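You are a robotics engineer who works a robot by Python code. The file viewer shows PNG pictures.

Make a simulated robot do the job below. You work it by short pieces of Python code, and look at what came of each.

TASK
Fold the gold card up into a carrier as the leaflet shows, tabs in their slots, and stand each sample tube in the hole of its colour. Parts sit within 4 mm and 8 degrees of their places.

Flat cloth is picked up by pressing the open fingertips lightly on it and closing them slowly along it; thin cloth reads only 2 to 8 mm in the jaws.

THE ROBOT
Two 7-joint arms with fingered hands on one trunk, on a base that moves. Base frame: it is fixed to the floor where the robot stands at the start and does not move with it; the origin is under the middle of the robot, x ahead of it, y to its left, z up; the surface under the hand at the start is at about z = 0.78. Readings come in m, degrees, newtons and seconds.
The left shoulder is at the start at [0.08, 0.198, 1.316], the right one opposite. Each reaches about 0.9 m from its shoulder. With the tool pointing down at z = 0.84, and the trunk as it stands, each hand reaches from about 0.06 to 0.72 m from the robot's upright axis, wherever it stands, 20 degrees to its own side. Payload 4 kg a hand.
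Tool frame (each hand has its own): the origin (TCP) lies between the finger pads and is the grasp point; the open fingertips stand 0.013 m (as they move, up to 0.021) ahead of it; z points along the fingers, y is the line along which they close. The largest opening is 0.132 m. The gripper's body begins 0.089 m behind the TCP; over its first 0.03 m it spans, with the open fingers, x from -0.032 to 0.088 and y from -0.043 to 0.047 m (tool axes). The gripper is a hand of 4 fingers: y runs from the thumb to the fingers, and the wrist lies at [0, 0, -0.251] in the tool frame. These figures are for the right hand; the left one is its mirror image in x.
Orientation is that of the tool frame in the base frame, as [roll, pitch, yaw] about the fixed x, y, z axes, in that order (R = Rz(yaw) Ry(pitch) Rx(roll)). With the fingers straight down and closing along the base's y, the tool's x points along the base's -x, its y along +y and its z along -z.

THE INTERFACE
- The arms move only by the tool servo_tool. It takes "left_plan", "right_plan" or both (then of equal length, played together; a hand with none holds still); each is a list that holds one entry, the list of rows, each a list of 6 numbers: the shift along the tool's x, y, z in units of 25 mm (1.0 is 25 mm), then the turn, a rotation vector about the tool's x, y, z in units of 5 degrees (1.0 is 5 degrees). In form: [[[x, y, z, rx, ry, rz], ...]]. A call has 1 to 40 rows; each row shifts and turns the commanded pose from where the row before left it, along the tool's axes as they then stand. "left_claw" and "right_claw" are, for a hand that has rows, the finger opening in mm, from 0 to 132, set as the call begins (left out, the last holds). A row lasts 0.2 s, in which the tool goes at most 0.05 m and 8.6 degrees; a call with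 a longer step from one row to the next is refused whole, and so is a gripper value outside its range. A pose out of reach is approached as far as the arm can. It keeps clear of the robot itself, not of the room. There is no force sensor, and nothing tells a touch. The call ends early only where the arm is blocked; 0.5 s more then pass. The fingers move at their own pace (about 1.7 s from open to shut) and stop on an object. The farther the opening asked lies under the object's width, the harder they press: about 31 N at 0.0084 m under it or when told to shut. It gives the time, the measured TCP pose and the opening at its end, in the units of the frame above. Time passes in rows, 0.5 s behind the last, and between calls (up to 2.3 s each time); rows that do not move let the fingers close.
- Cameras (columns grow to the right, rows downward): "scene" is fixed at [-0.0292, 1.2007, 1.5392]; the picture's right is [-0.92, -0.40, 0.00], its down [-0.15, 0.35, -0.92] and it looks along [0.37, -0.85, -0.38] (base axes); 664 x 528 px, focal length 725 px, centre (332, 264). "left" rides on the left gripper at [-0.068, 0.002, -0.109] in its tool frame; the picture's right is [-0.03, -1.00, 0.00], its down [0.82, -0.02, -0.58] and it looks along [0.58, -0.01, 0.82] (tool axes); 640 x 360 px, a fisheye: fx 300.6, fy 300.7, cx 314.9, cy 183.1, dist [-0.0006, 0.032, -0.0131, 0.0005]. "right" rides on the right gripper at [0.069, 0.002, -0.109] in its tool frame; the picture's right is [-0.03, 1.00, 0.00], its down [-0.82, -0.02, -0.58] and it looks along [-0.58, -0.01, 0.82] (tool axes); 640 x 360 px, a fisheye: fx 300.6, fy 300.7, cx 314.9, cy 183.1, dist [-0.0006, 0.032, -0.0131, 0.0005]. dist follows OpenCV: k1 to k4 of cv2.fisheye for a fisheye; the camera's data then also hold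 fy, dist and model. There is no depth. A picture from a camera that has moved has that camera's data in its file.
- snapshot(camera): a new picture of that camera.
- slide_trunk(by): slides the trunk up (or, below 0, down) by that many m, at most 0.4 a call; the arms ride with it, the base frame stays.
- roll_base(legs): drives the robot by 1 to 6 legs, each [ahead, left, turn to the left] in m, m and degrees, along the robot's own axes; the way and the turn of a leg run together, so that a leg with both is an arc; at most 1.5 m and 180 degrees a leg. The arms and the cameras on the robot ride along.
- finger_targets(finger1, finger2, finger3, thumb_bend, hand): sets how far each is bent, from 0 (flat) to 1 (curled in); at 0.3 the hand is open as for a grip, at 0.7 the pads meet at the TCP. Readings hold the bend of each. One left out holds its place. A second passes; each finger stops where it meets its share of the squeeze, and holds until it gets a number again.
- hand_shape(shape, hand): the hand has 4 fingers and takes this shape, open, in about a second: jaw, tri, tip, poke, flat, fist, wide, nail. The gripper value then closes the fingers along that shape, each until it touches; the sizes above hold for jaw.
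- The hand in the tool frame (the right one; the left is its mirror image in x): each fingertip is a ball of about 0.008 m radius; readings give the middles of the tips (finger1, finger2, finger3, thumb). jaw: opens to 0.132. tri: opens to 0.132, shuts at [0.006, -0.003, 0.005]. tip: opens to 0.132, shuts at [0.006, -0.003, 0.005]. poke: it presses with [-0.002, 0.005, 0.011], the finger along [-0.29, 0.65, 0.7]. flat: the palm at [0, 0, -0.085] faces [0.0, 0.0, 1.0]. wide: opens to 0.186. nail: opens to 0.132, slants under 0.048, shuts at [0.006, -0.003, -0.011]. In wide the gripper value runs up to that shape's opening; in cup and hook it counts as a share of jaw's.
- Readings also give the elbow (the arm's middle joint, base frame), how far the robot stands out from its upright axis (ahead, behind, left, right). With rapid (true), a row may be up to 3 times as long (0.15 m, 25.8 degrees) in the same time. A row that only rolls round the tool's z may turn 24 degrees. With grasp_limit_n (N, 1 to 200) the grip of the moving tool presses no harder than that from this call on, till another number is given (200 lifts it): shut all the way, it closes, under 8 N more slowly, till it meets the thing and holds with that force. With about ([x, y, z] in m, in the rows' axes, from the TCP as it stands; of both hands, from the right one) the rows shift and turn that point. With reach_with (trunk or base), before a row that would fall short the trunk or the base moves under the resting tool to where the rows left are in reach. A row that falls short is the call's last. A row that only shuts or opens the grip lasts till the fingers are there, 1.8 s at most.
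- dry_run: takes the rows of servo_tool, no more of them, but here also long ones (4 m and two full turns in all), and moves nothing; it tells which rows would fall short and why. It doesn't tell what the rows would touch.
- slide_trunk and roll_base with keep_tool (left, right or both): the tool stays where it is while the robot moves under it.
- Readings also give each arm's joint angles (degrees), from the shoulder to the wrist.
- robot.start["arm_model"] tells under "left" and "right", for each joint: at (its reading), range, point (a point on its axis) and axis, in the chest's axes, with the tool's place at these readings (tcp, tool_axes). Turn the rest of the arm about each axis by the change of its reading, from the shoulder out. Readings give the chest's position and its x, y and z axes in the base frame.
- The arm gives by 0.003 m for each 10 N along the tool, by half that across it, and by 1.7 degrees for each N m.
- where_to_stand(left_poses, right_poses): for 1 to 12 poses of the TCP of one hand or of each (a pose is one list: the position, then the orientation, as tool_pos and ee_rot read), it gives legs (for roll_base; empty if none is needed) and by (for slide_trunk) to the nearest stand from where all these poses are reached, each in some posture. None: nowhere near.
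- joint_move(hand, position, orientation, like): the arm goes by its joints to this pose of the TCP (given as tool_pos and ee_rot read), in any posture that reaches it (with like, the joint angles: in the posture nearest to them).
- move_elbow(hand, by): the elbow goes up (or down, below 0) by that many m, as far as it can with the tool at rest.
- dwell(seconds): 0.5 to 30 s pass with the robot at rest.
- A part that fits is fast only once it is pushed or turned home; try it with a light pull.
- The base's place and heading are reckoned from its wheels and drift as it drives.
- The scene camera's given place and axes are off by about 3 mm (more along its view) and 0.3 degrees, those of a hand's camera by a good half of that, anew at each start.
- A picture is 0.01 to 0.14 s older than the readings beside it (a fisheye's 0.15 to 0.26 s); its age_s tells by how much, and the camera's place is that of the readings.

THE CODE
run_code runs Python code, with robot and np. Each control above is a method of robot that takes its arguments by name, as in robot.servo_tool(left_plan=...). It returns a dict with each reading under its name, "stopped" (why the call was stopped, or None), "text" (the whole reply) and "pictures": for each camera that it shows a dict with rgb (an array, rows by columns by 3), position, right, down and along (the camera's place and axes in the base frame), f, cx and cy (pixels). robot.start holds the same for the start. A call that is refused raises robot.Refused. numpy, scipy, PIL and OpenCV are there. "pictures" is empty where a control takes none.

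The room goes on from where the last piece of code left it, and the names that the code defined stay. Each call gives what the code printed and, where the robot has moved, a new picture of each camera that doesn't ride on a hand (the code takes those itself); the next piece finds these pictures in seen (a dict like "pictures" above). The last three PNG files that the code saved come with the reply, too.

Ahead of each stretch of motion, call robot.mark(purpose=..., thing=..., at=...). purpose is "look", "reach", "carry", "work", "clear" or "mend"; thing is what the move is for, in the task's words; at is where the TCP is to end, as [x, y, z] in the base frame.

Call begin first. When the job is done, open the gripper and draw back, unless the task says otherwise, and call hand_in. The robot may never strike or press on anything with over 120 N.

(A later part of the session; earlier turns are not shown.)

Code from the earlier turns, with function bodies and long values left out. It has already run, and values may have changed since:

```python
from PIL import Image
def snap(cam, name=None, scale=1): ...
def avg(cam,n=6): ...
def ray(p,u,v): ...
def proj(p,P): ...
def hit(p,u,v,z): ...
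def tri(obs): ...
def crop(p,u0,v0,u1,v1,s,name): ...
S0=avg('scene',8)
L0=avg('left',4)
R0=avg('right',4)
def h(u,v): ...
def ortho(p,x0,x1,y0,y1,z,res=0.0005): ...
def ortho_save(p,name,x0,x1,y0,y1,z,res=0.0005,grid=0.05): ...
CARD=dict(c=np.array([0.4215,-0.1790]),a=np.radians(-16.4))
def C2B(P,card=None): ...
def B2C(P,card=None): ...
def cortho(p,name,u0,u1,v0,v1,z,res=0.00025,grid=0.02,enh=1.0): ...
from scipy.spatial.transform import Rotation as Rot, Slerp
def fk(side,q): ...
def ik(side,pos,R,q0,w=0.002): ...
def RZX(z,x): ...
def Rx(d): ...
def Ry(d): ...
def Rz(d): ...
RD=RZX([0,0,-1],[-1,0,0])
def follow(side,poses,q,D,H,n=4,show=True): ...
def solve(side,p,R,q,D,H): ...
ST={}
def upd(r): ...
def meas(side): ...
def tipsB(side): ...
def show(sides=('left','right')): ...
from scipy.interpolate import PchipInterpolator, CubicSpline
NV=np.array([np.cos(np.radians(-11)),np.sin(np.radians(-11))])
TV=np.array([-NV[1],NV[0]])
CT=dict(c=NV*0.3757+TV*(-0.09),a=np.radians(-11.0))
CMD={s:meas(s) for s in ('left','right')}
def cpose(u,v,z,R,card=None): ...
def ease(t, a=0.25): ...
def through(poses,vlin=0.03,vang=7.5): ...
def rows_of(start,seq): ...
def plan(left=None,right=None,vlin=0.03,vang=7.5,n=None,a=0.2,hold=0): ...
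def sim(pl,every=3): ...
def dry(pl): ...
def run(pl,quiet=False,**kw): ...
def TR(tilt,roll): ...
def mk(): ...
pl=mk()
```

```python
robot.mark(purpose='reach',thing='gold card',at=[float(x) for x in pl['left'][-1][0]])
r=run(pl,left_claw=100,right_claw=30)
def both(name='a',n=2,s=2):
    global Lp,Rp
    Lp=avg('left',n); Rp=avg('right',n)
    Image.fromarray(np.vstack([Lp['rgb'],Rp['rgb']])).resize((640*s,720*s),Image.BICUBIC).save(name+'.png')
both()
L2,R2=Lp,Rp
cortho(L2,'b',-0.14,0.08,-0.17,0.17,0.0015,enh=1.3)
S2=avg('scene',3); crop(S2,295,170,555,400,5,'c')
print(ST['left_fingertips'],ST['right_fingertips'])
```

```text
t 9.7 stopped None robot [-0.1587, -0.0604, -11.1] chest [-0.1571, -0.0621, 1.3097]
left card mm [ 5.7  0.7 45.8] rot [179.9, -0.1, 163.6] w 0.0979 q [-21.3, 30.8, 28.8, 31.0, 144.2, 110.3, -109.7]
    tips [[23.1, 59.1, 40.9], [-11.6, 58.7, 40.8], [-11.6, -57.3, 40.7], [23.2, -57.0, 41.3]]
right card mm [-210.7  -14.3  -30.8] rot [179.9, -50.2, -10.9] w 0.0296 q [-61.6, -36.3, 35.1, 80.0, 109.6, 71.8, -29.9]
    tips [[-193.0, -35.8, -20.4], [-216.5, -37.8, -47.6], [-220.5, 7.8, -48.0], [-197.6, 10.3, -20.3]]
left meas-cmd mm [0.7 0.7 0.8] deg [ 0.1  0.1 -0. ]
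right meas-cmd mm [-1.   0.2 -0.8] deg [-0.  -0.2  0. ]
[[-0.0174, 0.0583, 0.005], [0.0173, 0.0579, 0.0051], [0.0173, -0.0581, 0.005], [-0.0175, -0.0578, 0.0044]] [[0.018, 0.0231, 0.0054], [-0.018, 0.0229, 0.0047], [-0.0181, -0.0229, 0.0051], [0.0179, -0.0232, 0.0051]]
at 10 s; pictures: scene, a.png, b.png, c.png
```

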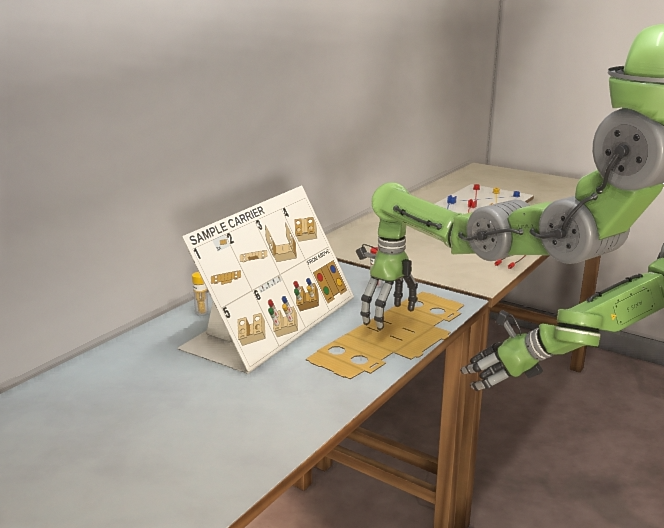

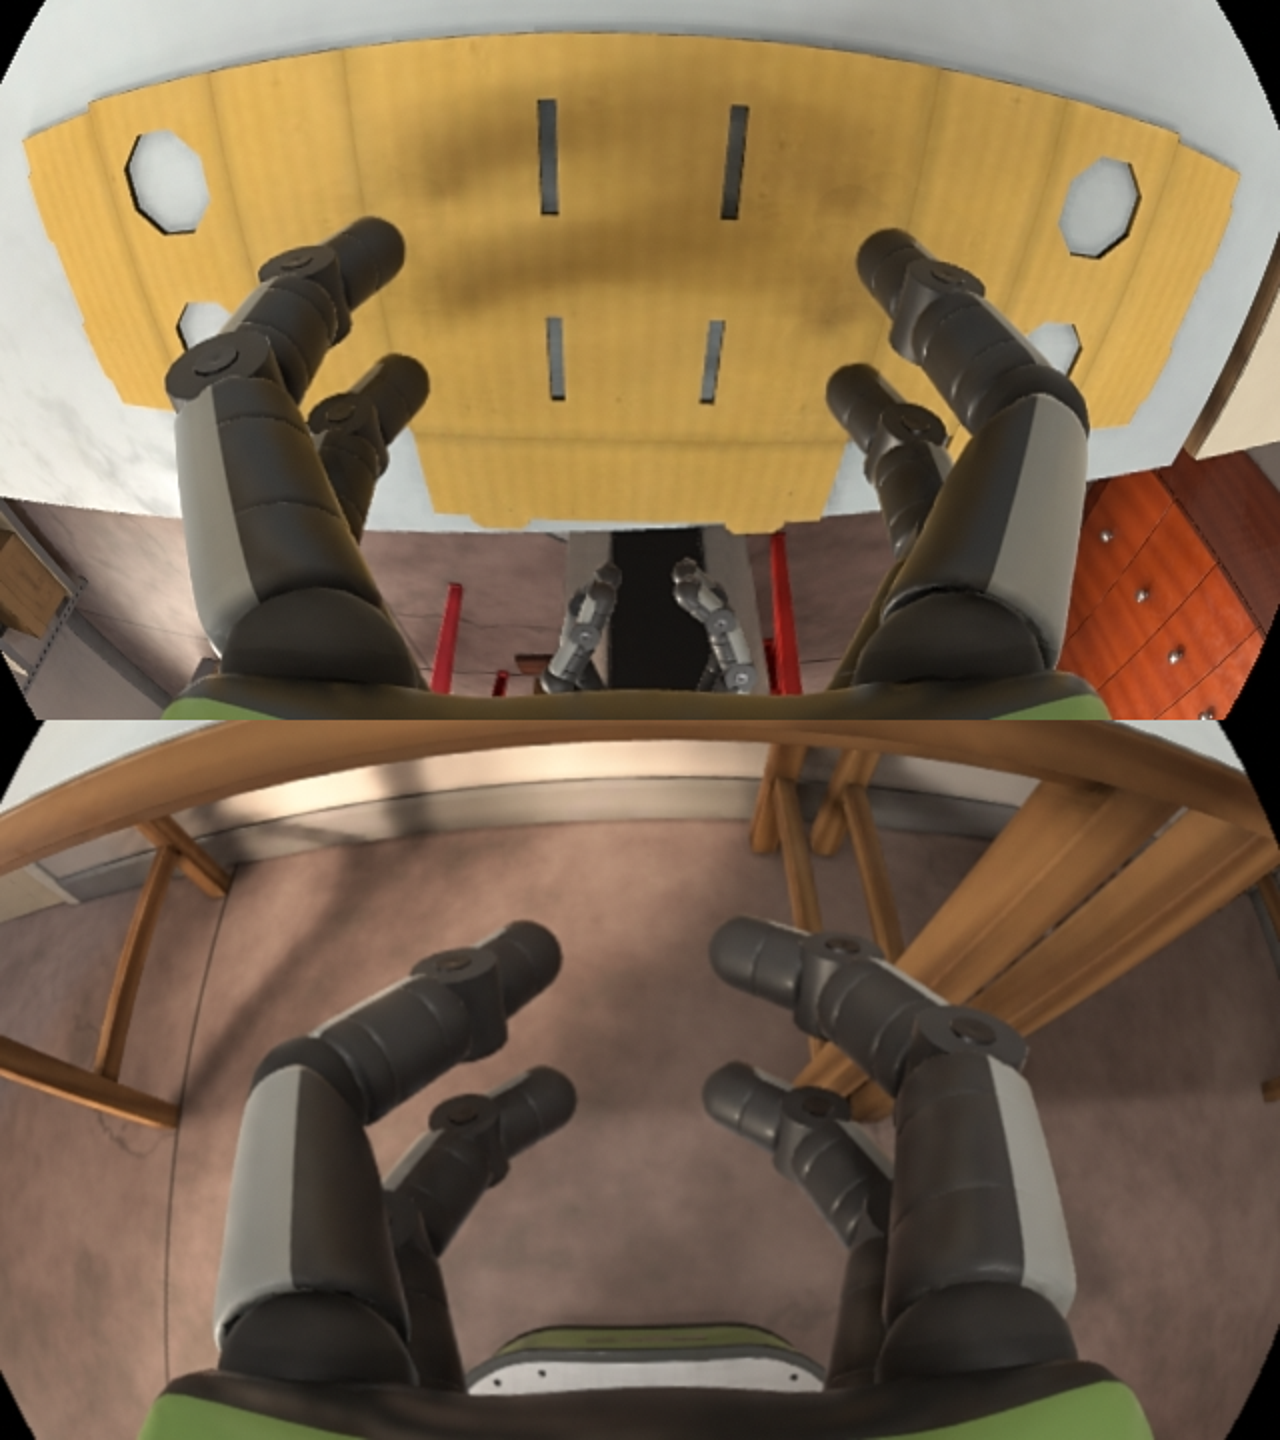

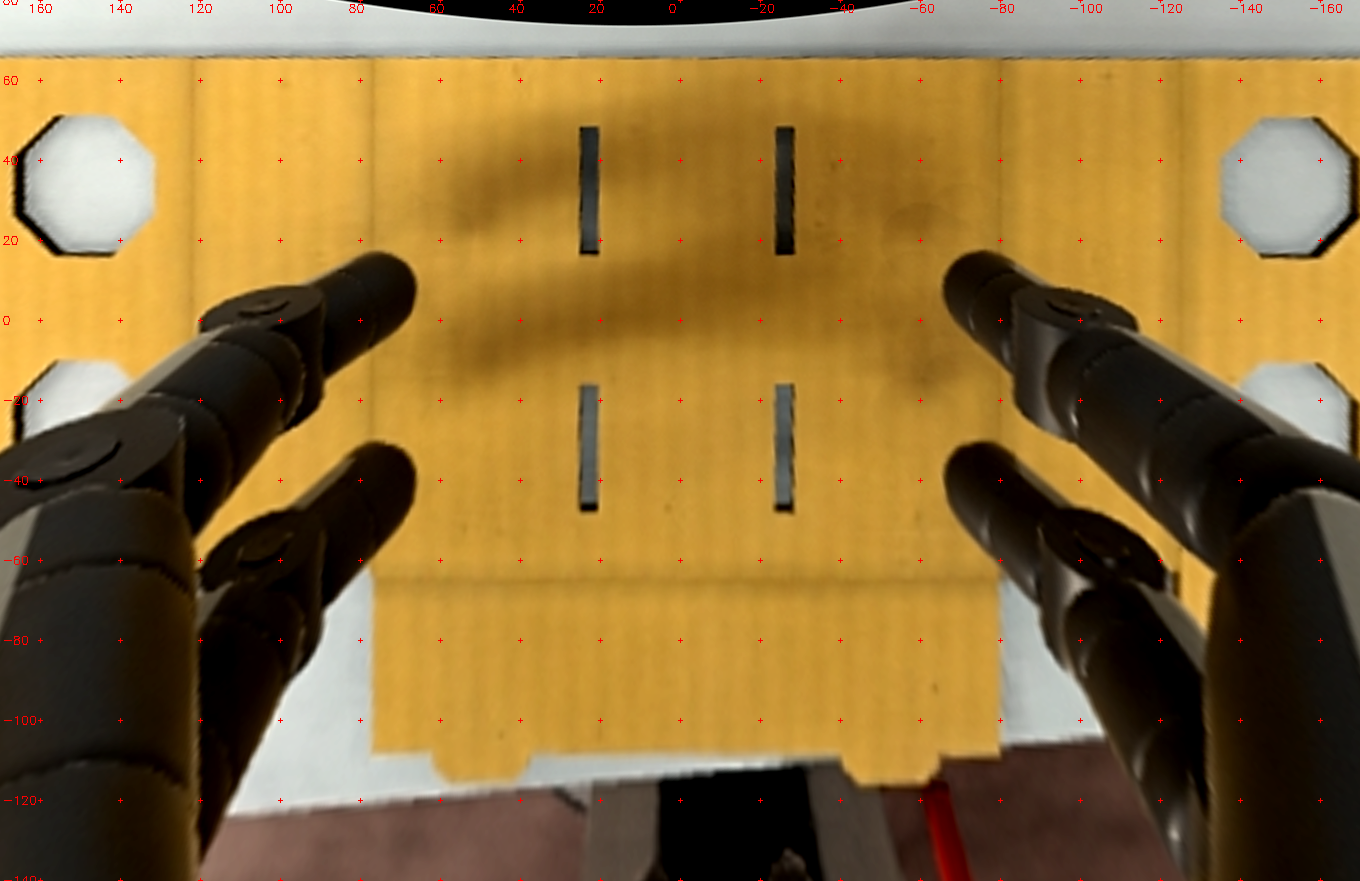

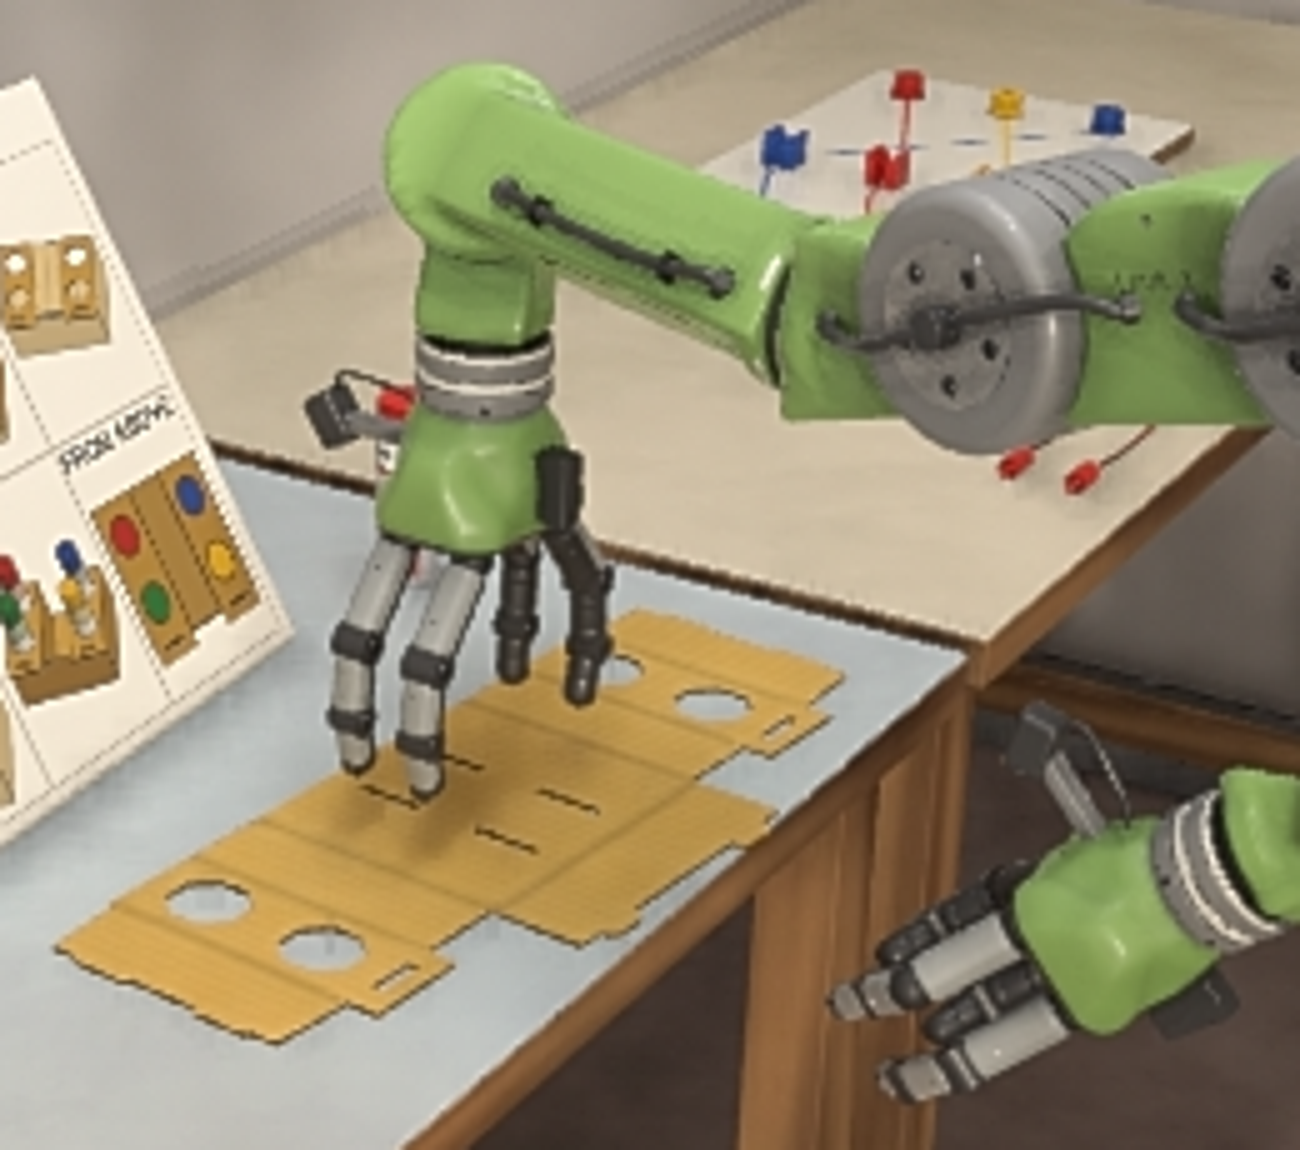

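```python
CARD=dict(c=C2B([0.0008,-0.0017,0])[:2],a=CARD['a'])
pl=plan(left=[cpose(5,0,13,RD)],vlin=0.008)
robot.mark(purpose='reach',thing='gold card',at=[float(x) for x in pl['left'][-1][0]])
r=run(pl)
print(ST['left_bend'],ST['left_fingertips'])
both(); L3=Lp
cortho(L3,'b',-0.14,0.08,-0.17,0.17,0.0015,enh=1.3)
```

```text
t 11.2 stopped None robot [-0.1587, -0.0603, -11.1] chest [-0.157, -0.0621, 1.3086]
left card mm [ 6.9  0.5 16.9] rot [-180.0, -0.1, 163.6] w 0.0973 q [-21.4, 34.5, 21.9, 29.1, 147.7, 103.2, -106.2]
    tips [[24.3, 58.8, 11.9], [-10.4, 58.4, 11.8], [-10.4, -57.6, 11.9], [24.4, -57.3, 12.5]]
left meas-cmd mm [1.9 0.5 3.9] deg [-0.   0.1 -0. ]
[0.4, 0.4, 0.4, 0.41] [[-0.0174, 0.0583, 0.005], [0.0173, 0.0579, 0.0051], [0.0173, -0.0581, 0.005], [-0.0175, -0.0578, 0.0044]]
at 11 s; pictures: scene, a.png, b.png
```

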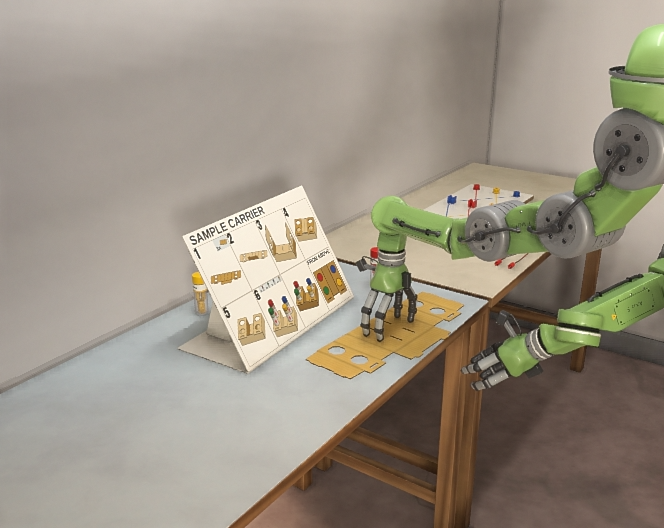

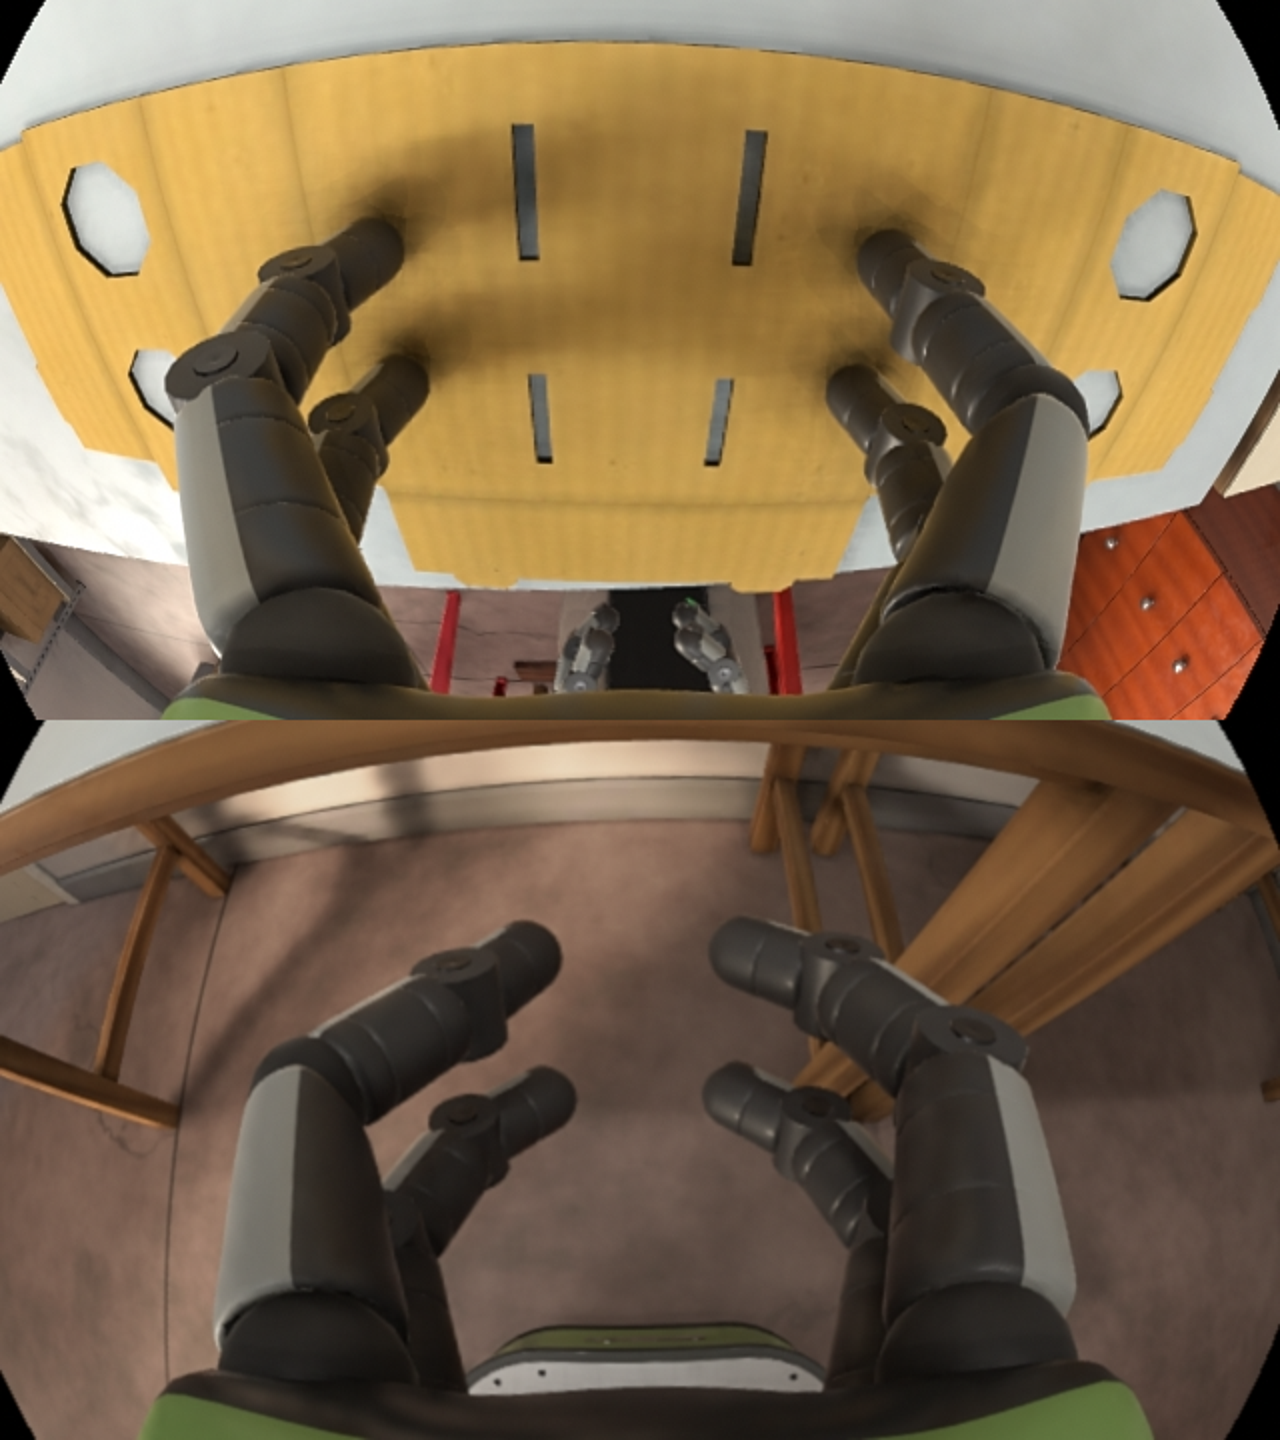

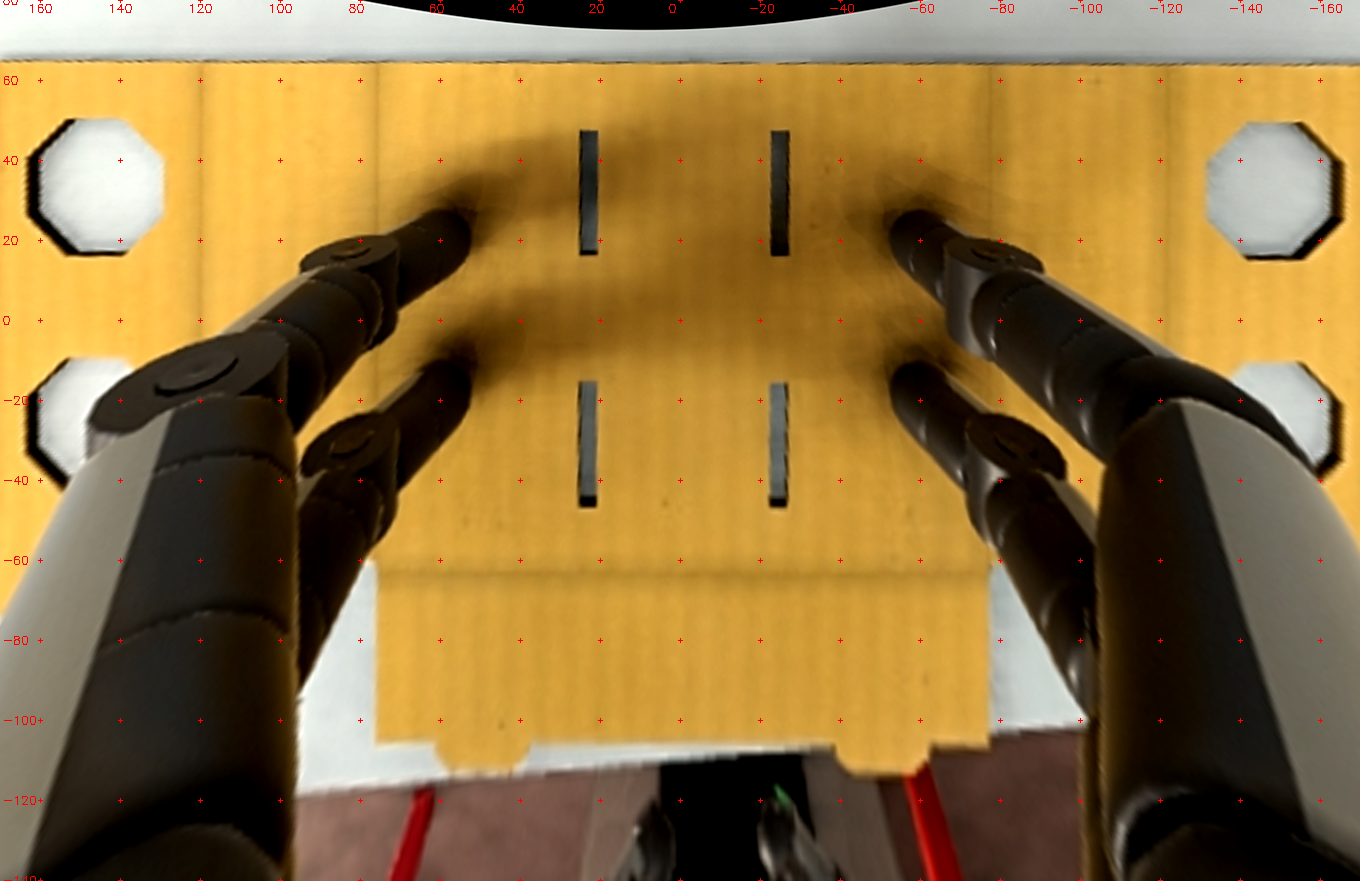

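```python
r=robot.snapshot(camera='left'); print(r['text']); upd(r)
for p in (L2,L3,r['pictures']['left']): print(B2C(p['position'])*1000,p['along'],p['age_s'])
print(B2C(CMD['left'][0])*1000)
```

```text
taken
[ 74.5267   3.9598 155.1   ] [-0.5594  0.1494 -0.8153] 0.22
[ 73.9685   1.6064 123.1   ] [-0.5598  0.15   -0.8149] 0.221
[ 73.9685   1.6064 123.1   ] [-0.5598  0.15   -0.8149] 0.221
[ 5. -0. 13.]
at 11 s; pictures: none, as the robot has not moved
```

```python
L3b=avg('left',3)
cortho(L3b,'b',-0.14,0.08,-0.17,0.17,0.0015,enh=1.3)
print(r.keys())
print(robot.dry_run(left_plan=[[[0,0,0,0,0,0]]]))
```

```text
dict_keys(['stopped', 'text', 'taken', 'pictures'])
{'stopped': None, 'text': 'every row is in reach\nleft fingertips at the last pose, as now bent (base frame): [[0.461, -0.131, 0.789], [0.427, -0.121, 0.789], [0.394, -0.232, 0.789], [0.428, -0.242, 0.789]]', 'every row is in reach': '', 'left fingertips at the last pose, as now bent (base frame)': [[0.461, -0.131, 0.789], [0.427, -0.121, 0.789], [0.394, -0.232, 0.789], [0.428, -0.242, 0.789]], 'pictures': {}}
at 11 s; pictures: scene, b.png
```

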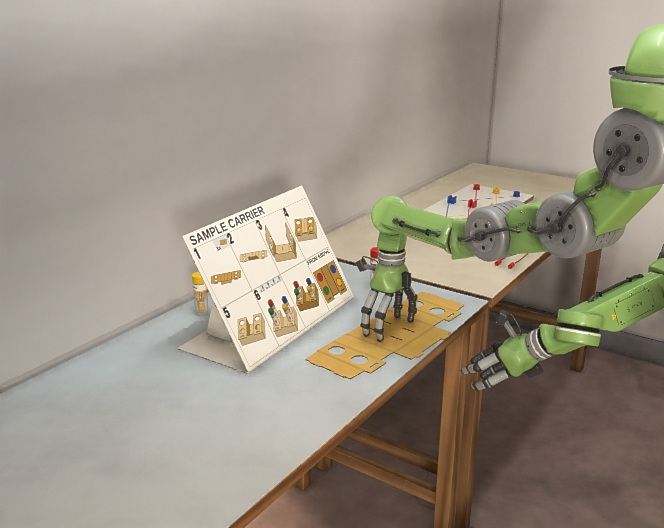

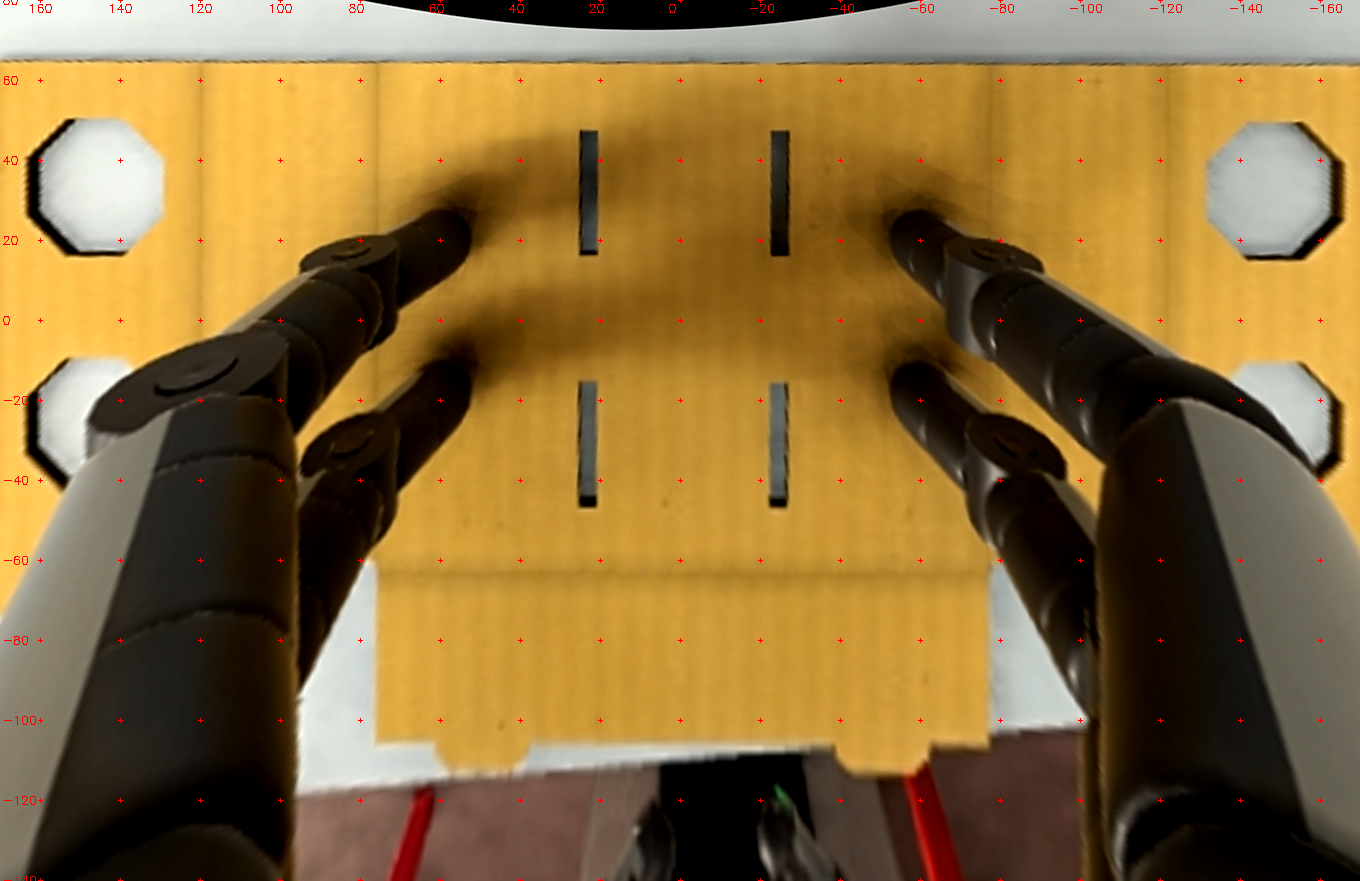

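```python
pl=plan(left=[cpose(4,0,13.8,RD,CT)],vlin=0.01,a=0.3)
robot.mark(purpose='carry',thing='gold card',at=[float(x) for x in pl['left'][-1][0]])
CARD=dict(CT)
r=run(pl)
# camera mounts from unloaded data
def mount(p,pos,rot):
    R=Rot.from_euler('xyz',rot,degrees=True).as_matrix()
    return R.T@(p['position']-np.array(pos)), R.T@np.array([p['right'],p['down'],p['along']]).T
MT={'left':mount(L0,robot.start['left_tool_pos'],robot.start['left_ee_rot']),'right':mount(R0,robot.start['right_tool_pos'],robot.start['right_ee_rot'])}
print(MT)
def fixcam(p,side):
    q=dict(p); P,R=meas(side); t,A=MT[side]; q['position']=P+R@t; q['right'],q['down'],q['along']=(R@A).T
    q['give']=(B2C(q['position'])-B2C(p['position']))*1000
    return q
both(); L4=fixcam(Lp,'left'); print(L4['give'])
cortho(L4,'b',-0.14,0.08,-0.17,0.17,0.0035,enh=1.3)
```

```text
t 13.9 stopped None robot [-0.1587, -0.0604, -11.1] chest [-0.1565, -0.0626, 1.3085]
left card mm [ 5.3  0.7 17. ] rot [179.9, 0.2, 169.0] w 0.1001 q [-23.9, 9.5, 39.5, 45.5, 141.2, 115.8, -104.7]
    tips [[22.8, 59.0, 12.2], [-12.3, 58.3, 10.7], [-11.9, -57.4, 11.8], [22.9, -57.1, 12.6]]
left meas-cmd mm [1.3 0.7 3.2] deg [ 0.1 -0.2  0. ]
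{'left': (array([-0.069 ,  0.0016, -0.1088]), array([[-0.0239,  0.816 ,  0.5775],
       [-0.9997, -0.02  , -0.0132],
       [ 0.0009, -0.5776,  0.8163]])), 'right': (array([ 0.07  ,  0.0011, -0.109 ]), array([[-0.0253, -0.8159, -0.5777],
       [ 0.9997, -0.0204, -0.0151],
       [ 0.0005, -0.5778,  0.8162]]))}
[0.4622 2.0142 0.3635]
at 14 s; pictures: scene, a.png, b.png
```

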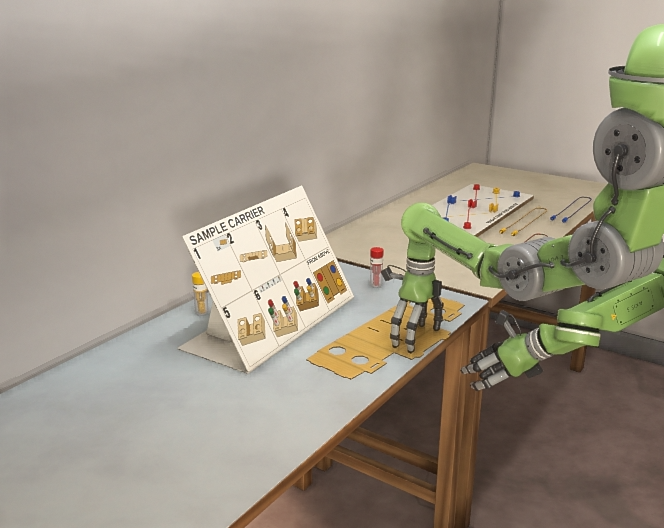

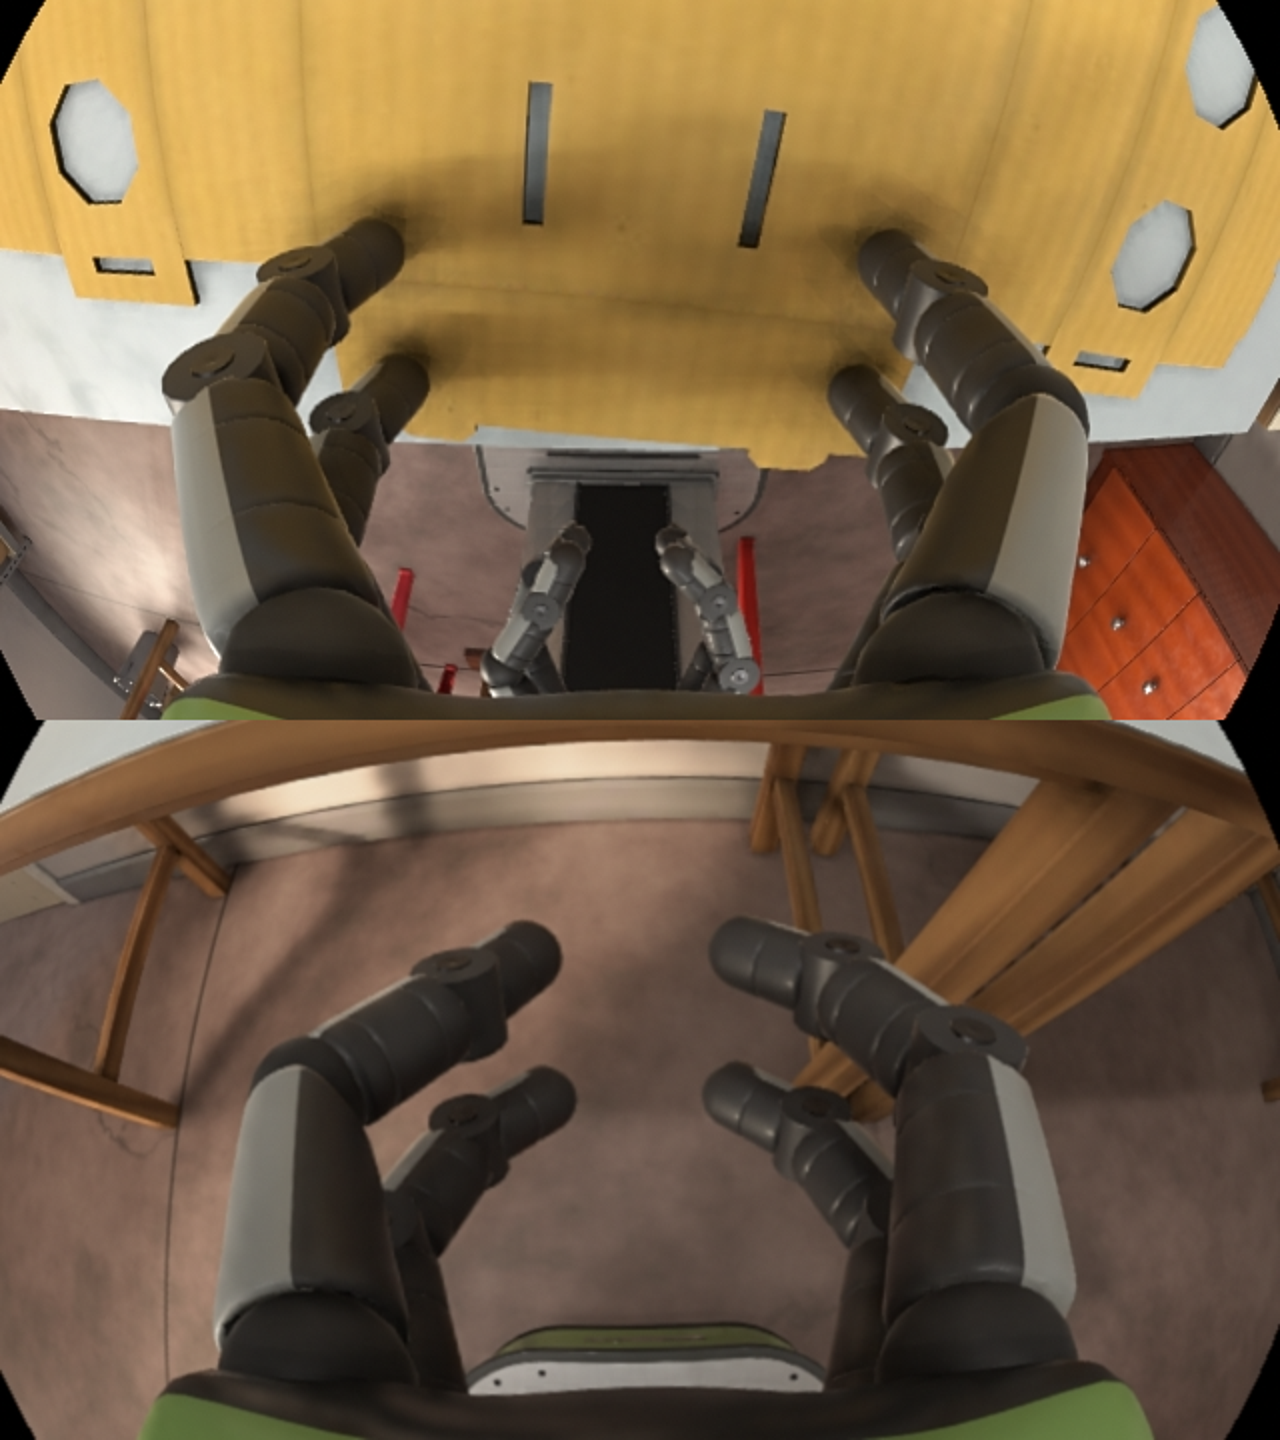

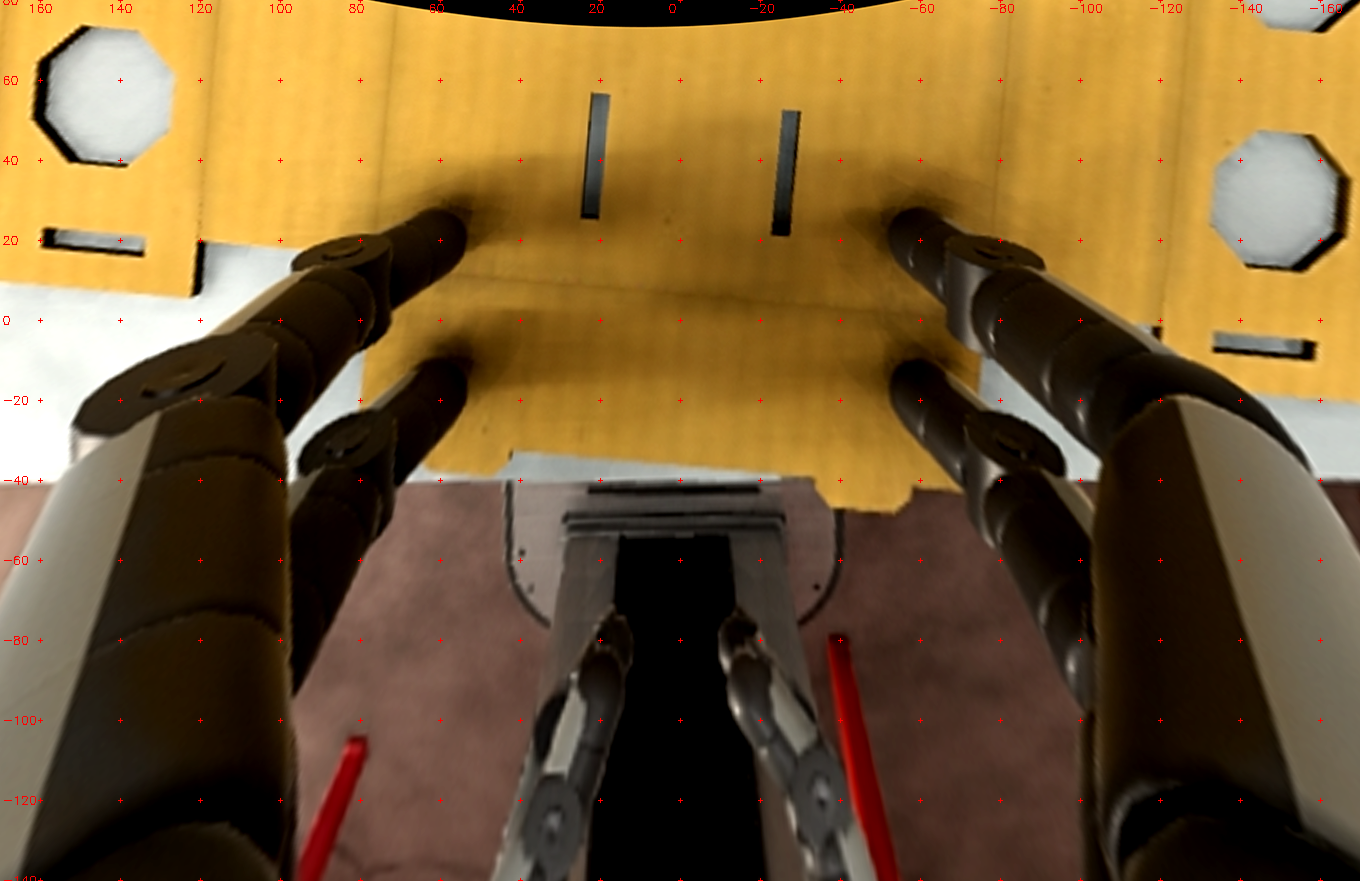

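```python
S4=avg('scene',6)
a=S0['rgb'].astype(float); b=S4['rgb'].astype(float)
d=np.clip(128+(b-a)*2,0,255).astype(np.uint8)
crop({'rgb':d},295,270,495,390,7,'a')
crop(S4,350,270,490,380,9,'b')
print(B2C(Lp['position'])*1000, B2C(L4['position'])*1000, Lp['along'],L4['along'])
print(ST['left_bend'],ST['left_fingertips'])
q=ST['left_joint angles']; p,R,_=fk('left',q); A=np.array(ST['chest axes']).T
print(ST['chest axes'])
print(B2C(np.array(ST['chest position'])+Rz(-11.1)@p)*1000)
crop(Lp,120,80,330,220,6,'c')
```

```text
[ 73.5144   0.0617 125.7   ] [ 73.9766   2.0759 126.0635] [-0.567   0.0983 -0.8178] [-0.5663  0.0981 -0.8183]
[0.4, 0.4, 0.4, 0.4] [[-0.0174, 0.0583, 0.005], [0.0177, 0.0576, 0.0063], [0.0173, -0.0581, 0.005], [-0.0175, -0.0578, 0.0044]]
[[0.9812, -0.1932, -0.0012], [0.1932, 0.9812, 0.0005], [0.0011, -0.0008, 1.0]]
[ 6.0802  0.0776 17.4491]
at 14 s; pictures: a.png, b.png, c.png
```

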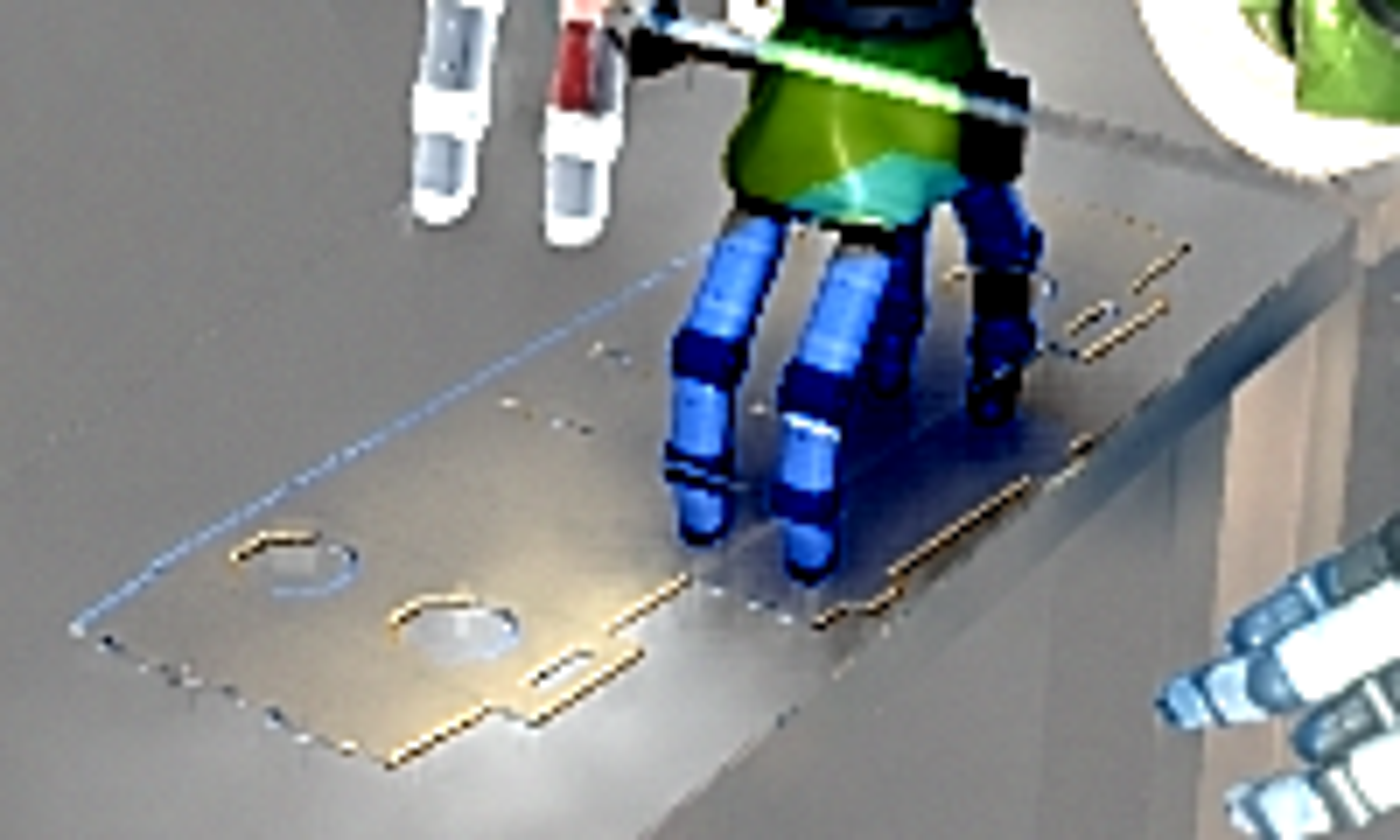

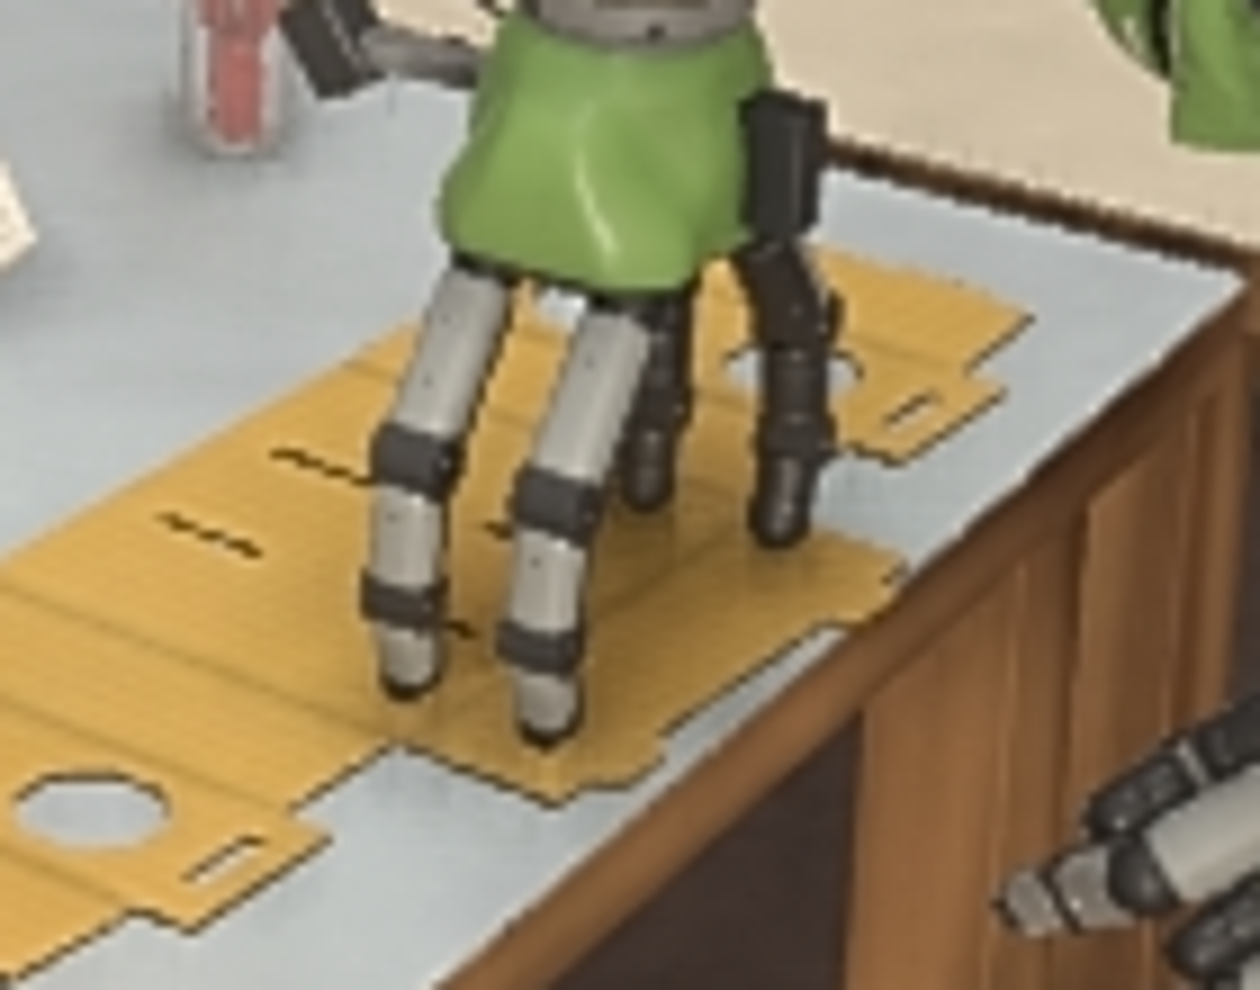

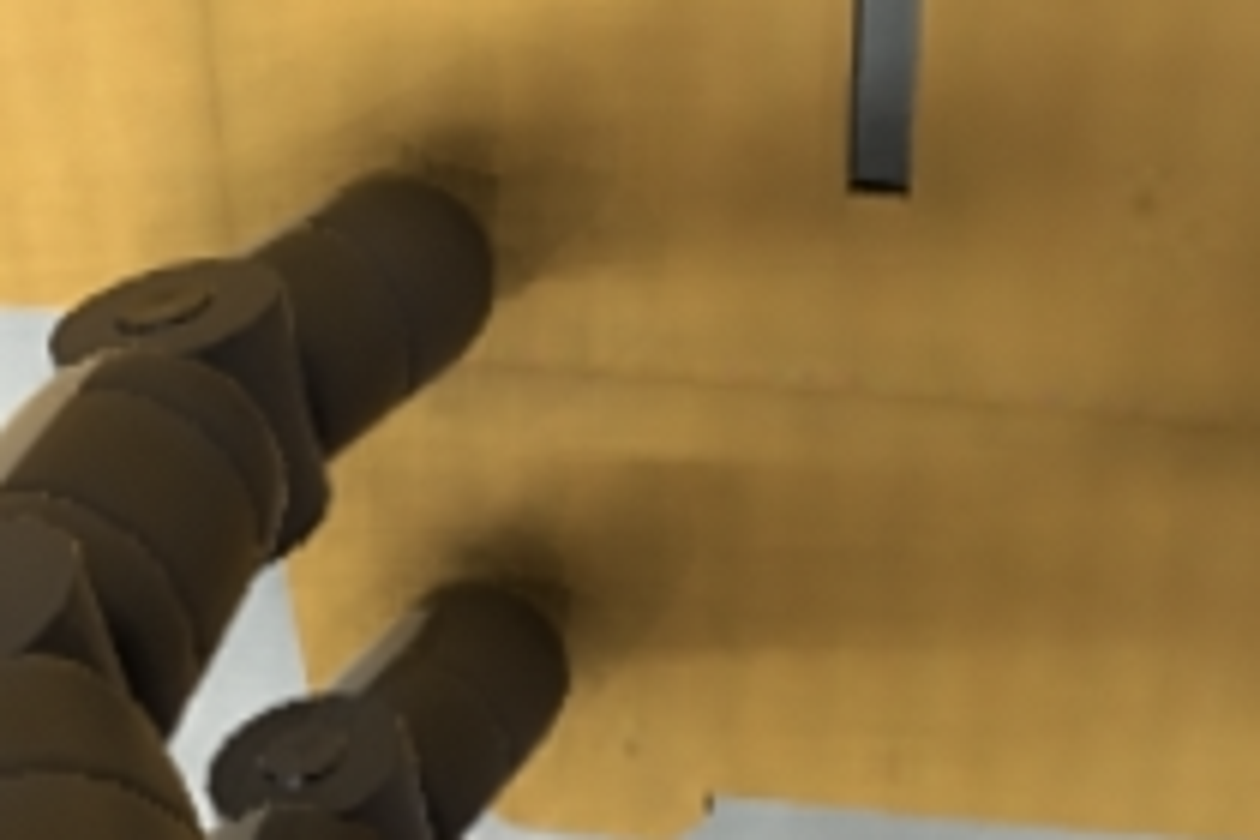

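```python
dr=robot.dry_run(left_plan=[[[0,0,0,0,0,0]]]); print(B2C(np.array(dr['left fingertips at the last pose, as now bent (base frame)']))*1000)
p=robot.snapshot(camera='left')['pictures']['left']; print(B2C(p['position'])*1000)
r=upd(robot.dwell(seconds=0.5)); show()
p=robot.snapshot(camera='left')['pictures']['left']; print(B2C(p['position'])*1000)
```

```text
[[ 22.643   58.4274   9.    ]
 [-13.0496  58.6204   8.    ]
 [-12.8932 -57.4829   9.    ]
 [ 22.7995 -57.6759   9.    ]]
[ 73.5144   0.0617 125.7   ]
t 14.4 stopped None robot [-0.1587, -0.0604, -11.1] chest [-0.1572, -0.0613, 1.3091]
left card mm [ 5.2  0.7 16.8] rot [180.0, 0.1, 169.0] w 0.1001 q [-23.9, 9.5, 39.5, 45.5, 141.3, 115.8, -104.7]
    tips [[22.6, 59.0, 11.8], [-12.8, 58.5, 11.9], [-12.1, -57.4, 11.8], [22.7, -57.1, 12.4]]
right card mm [-136.8    0.1  -30.5] rot [-180.0, -50.2, -11.0] w 0.0296 q [-61.5, -36.2, 35.1, 80.0, 109.6, 71.8, -30.0]
    tips [[-121.1, -23.0, -20.1], [-144.7, -22.8, -47.3], [-144.4, 23.0, -47.7], [-121.4, 23.3, -20.0]]
[ 73.5362   0.4735 125.4   ]
at 14 s; pictures: scene
```

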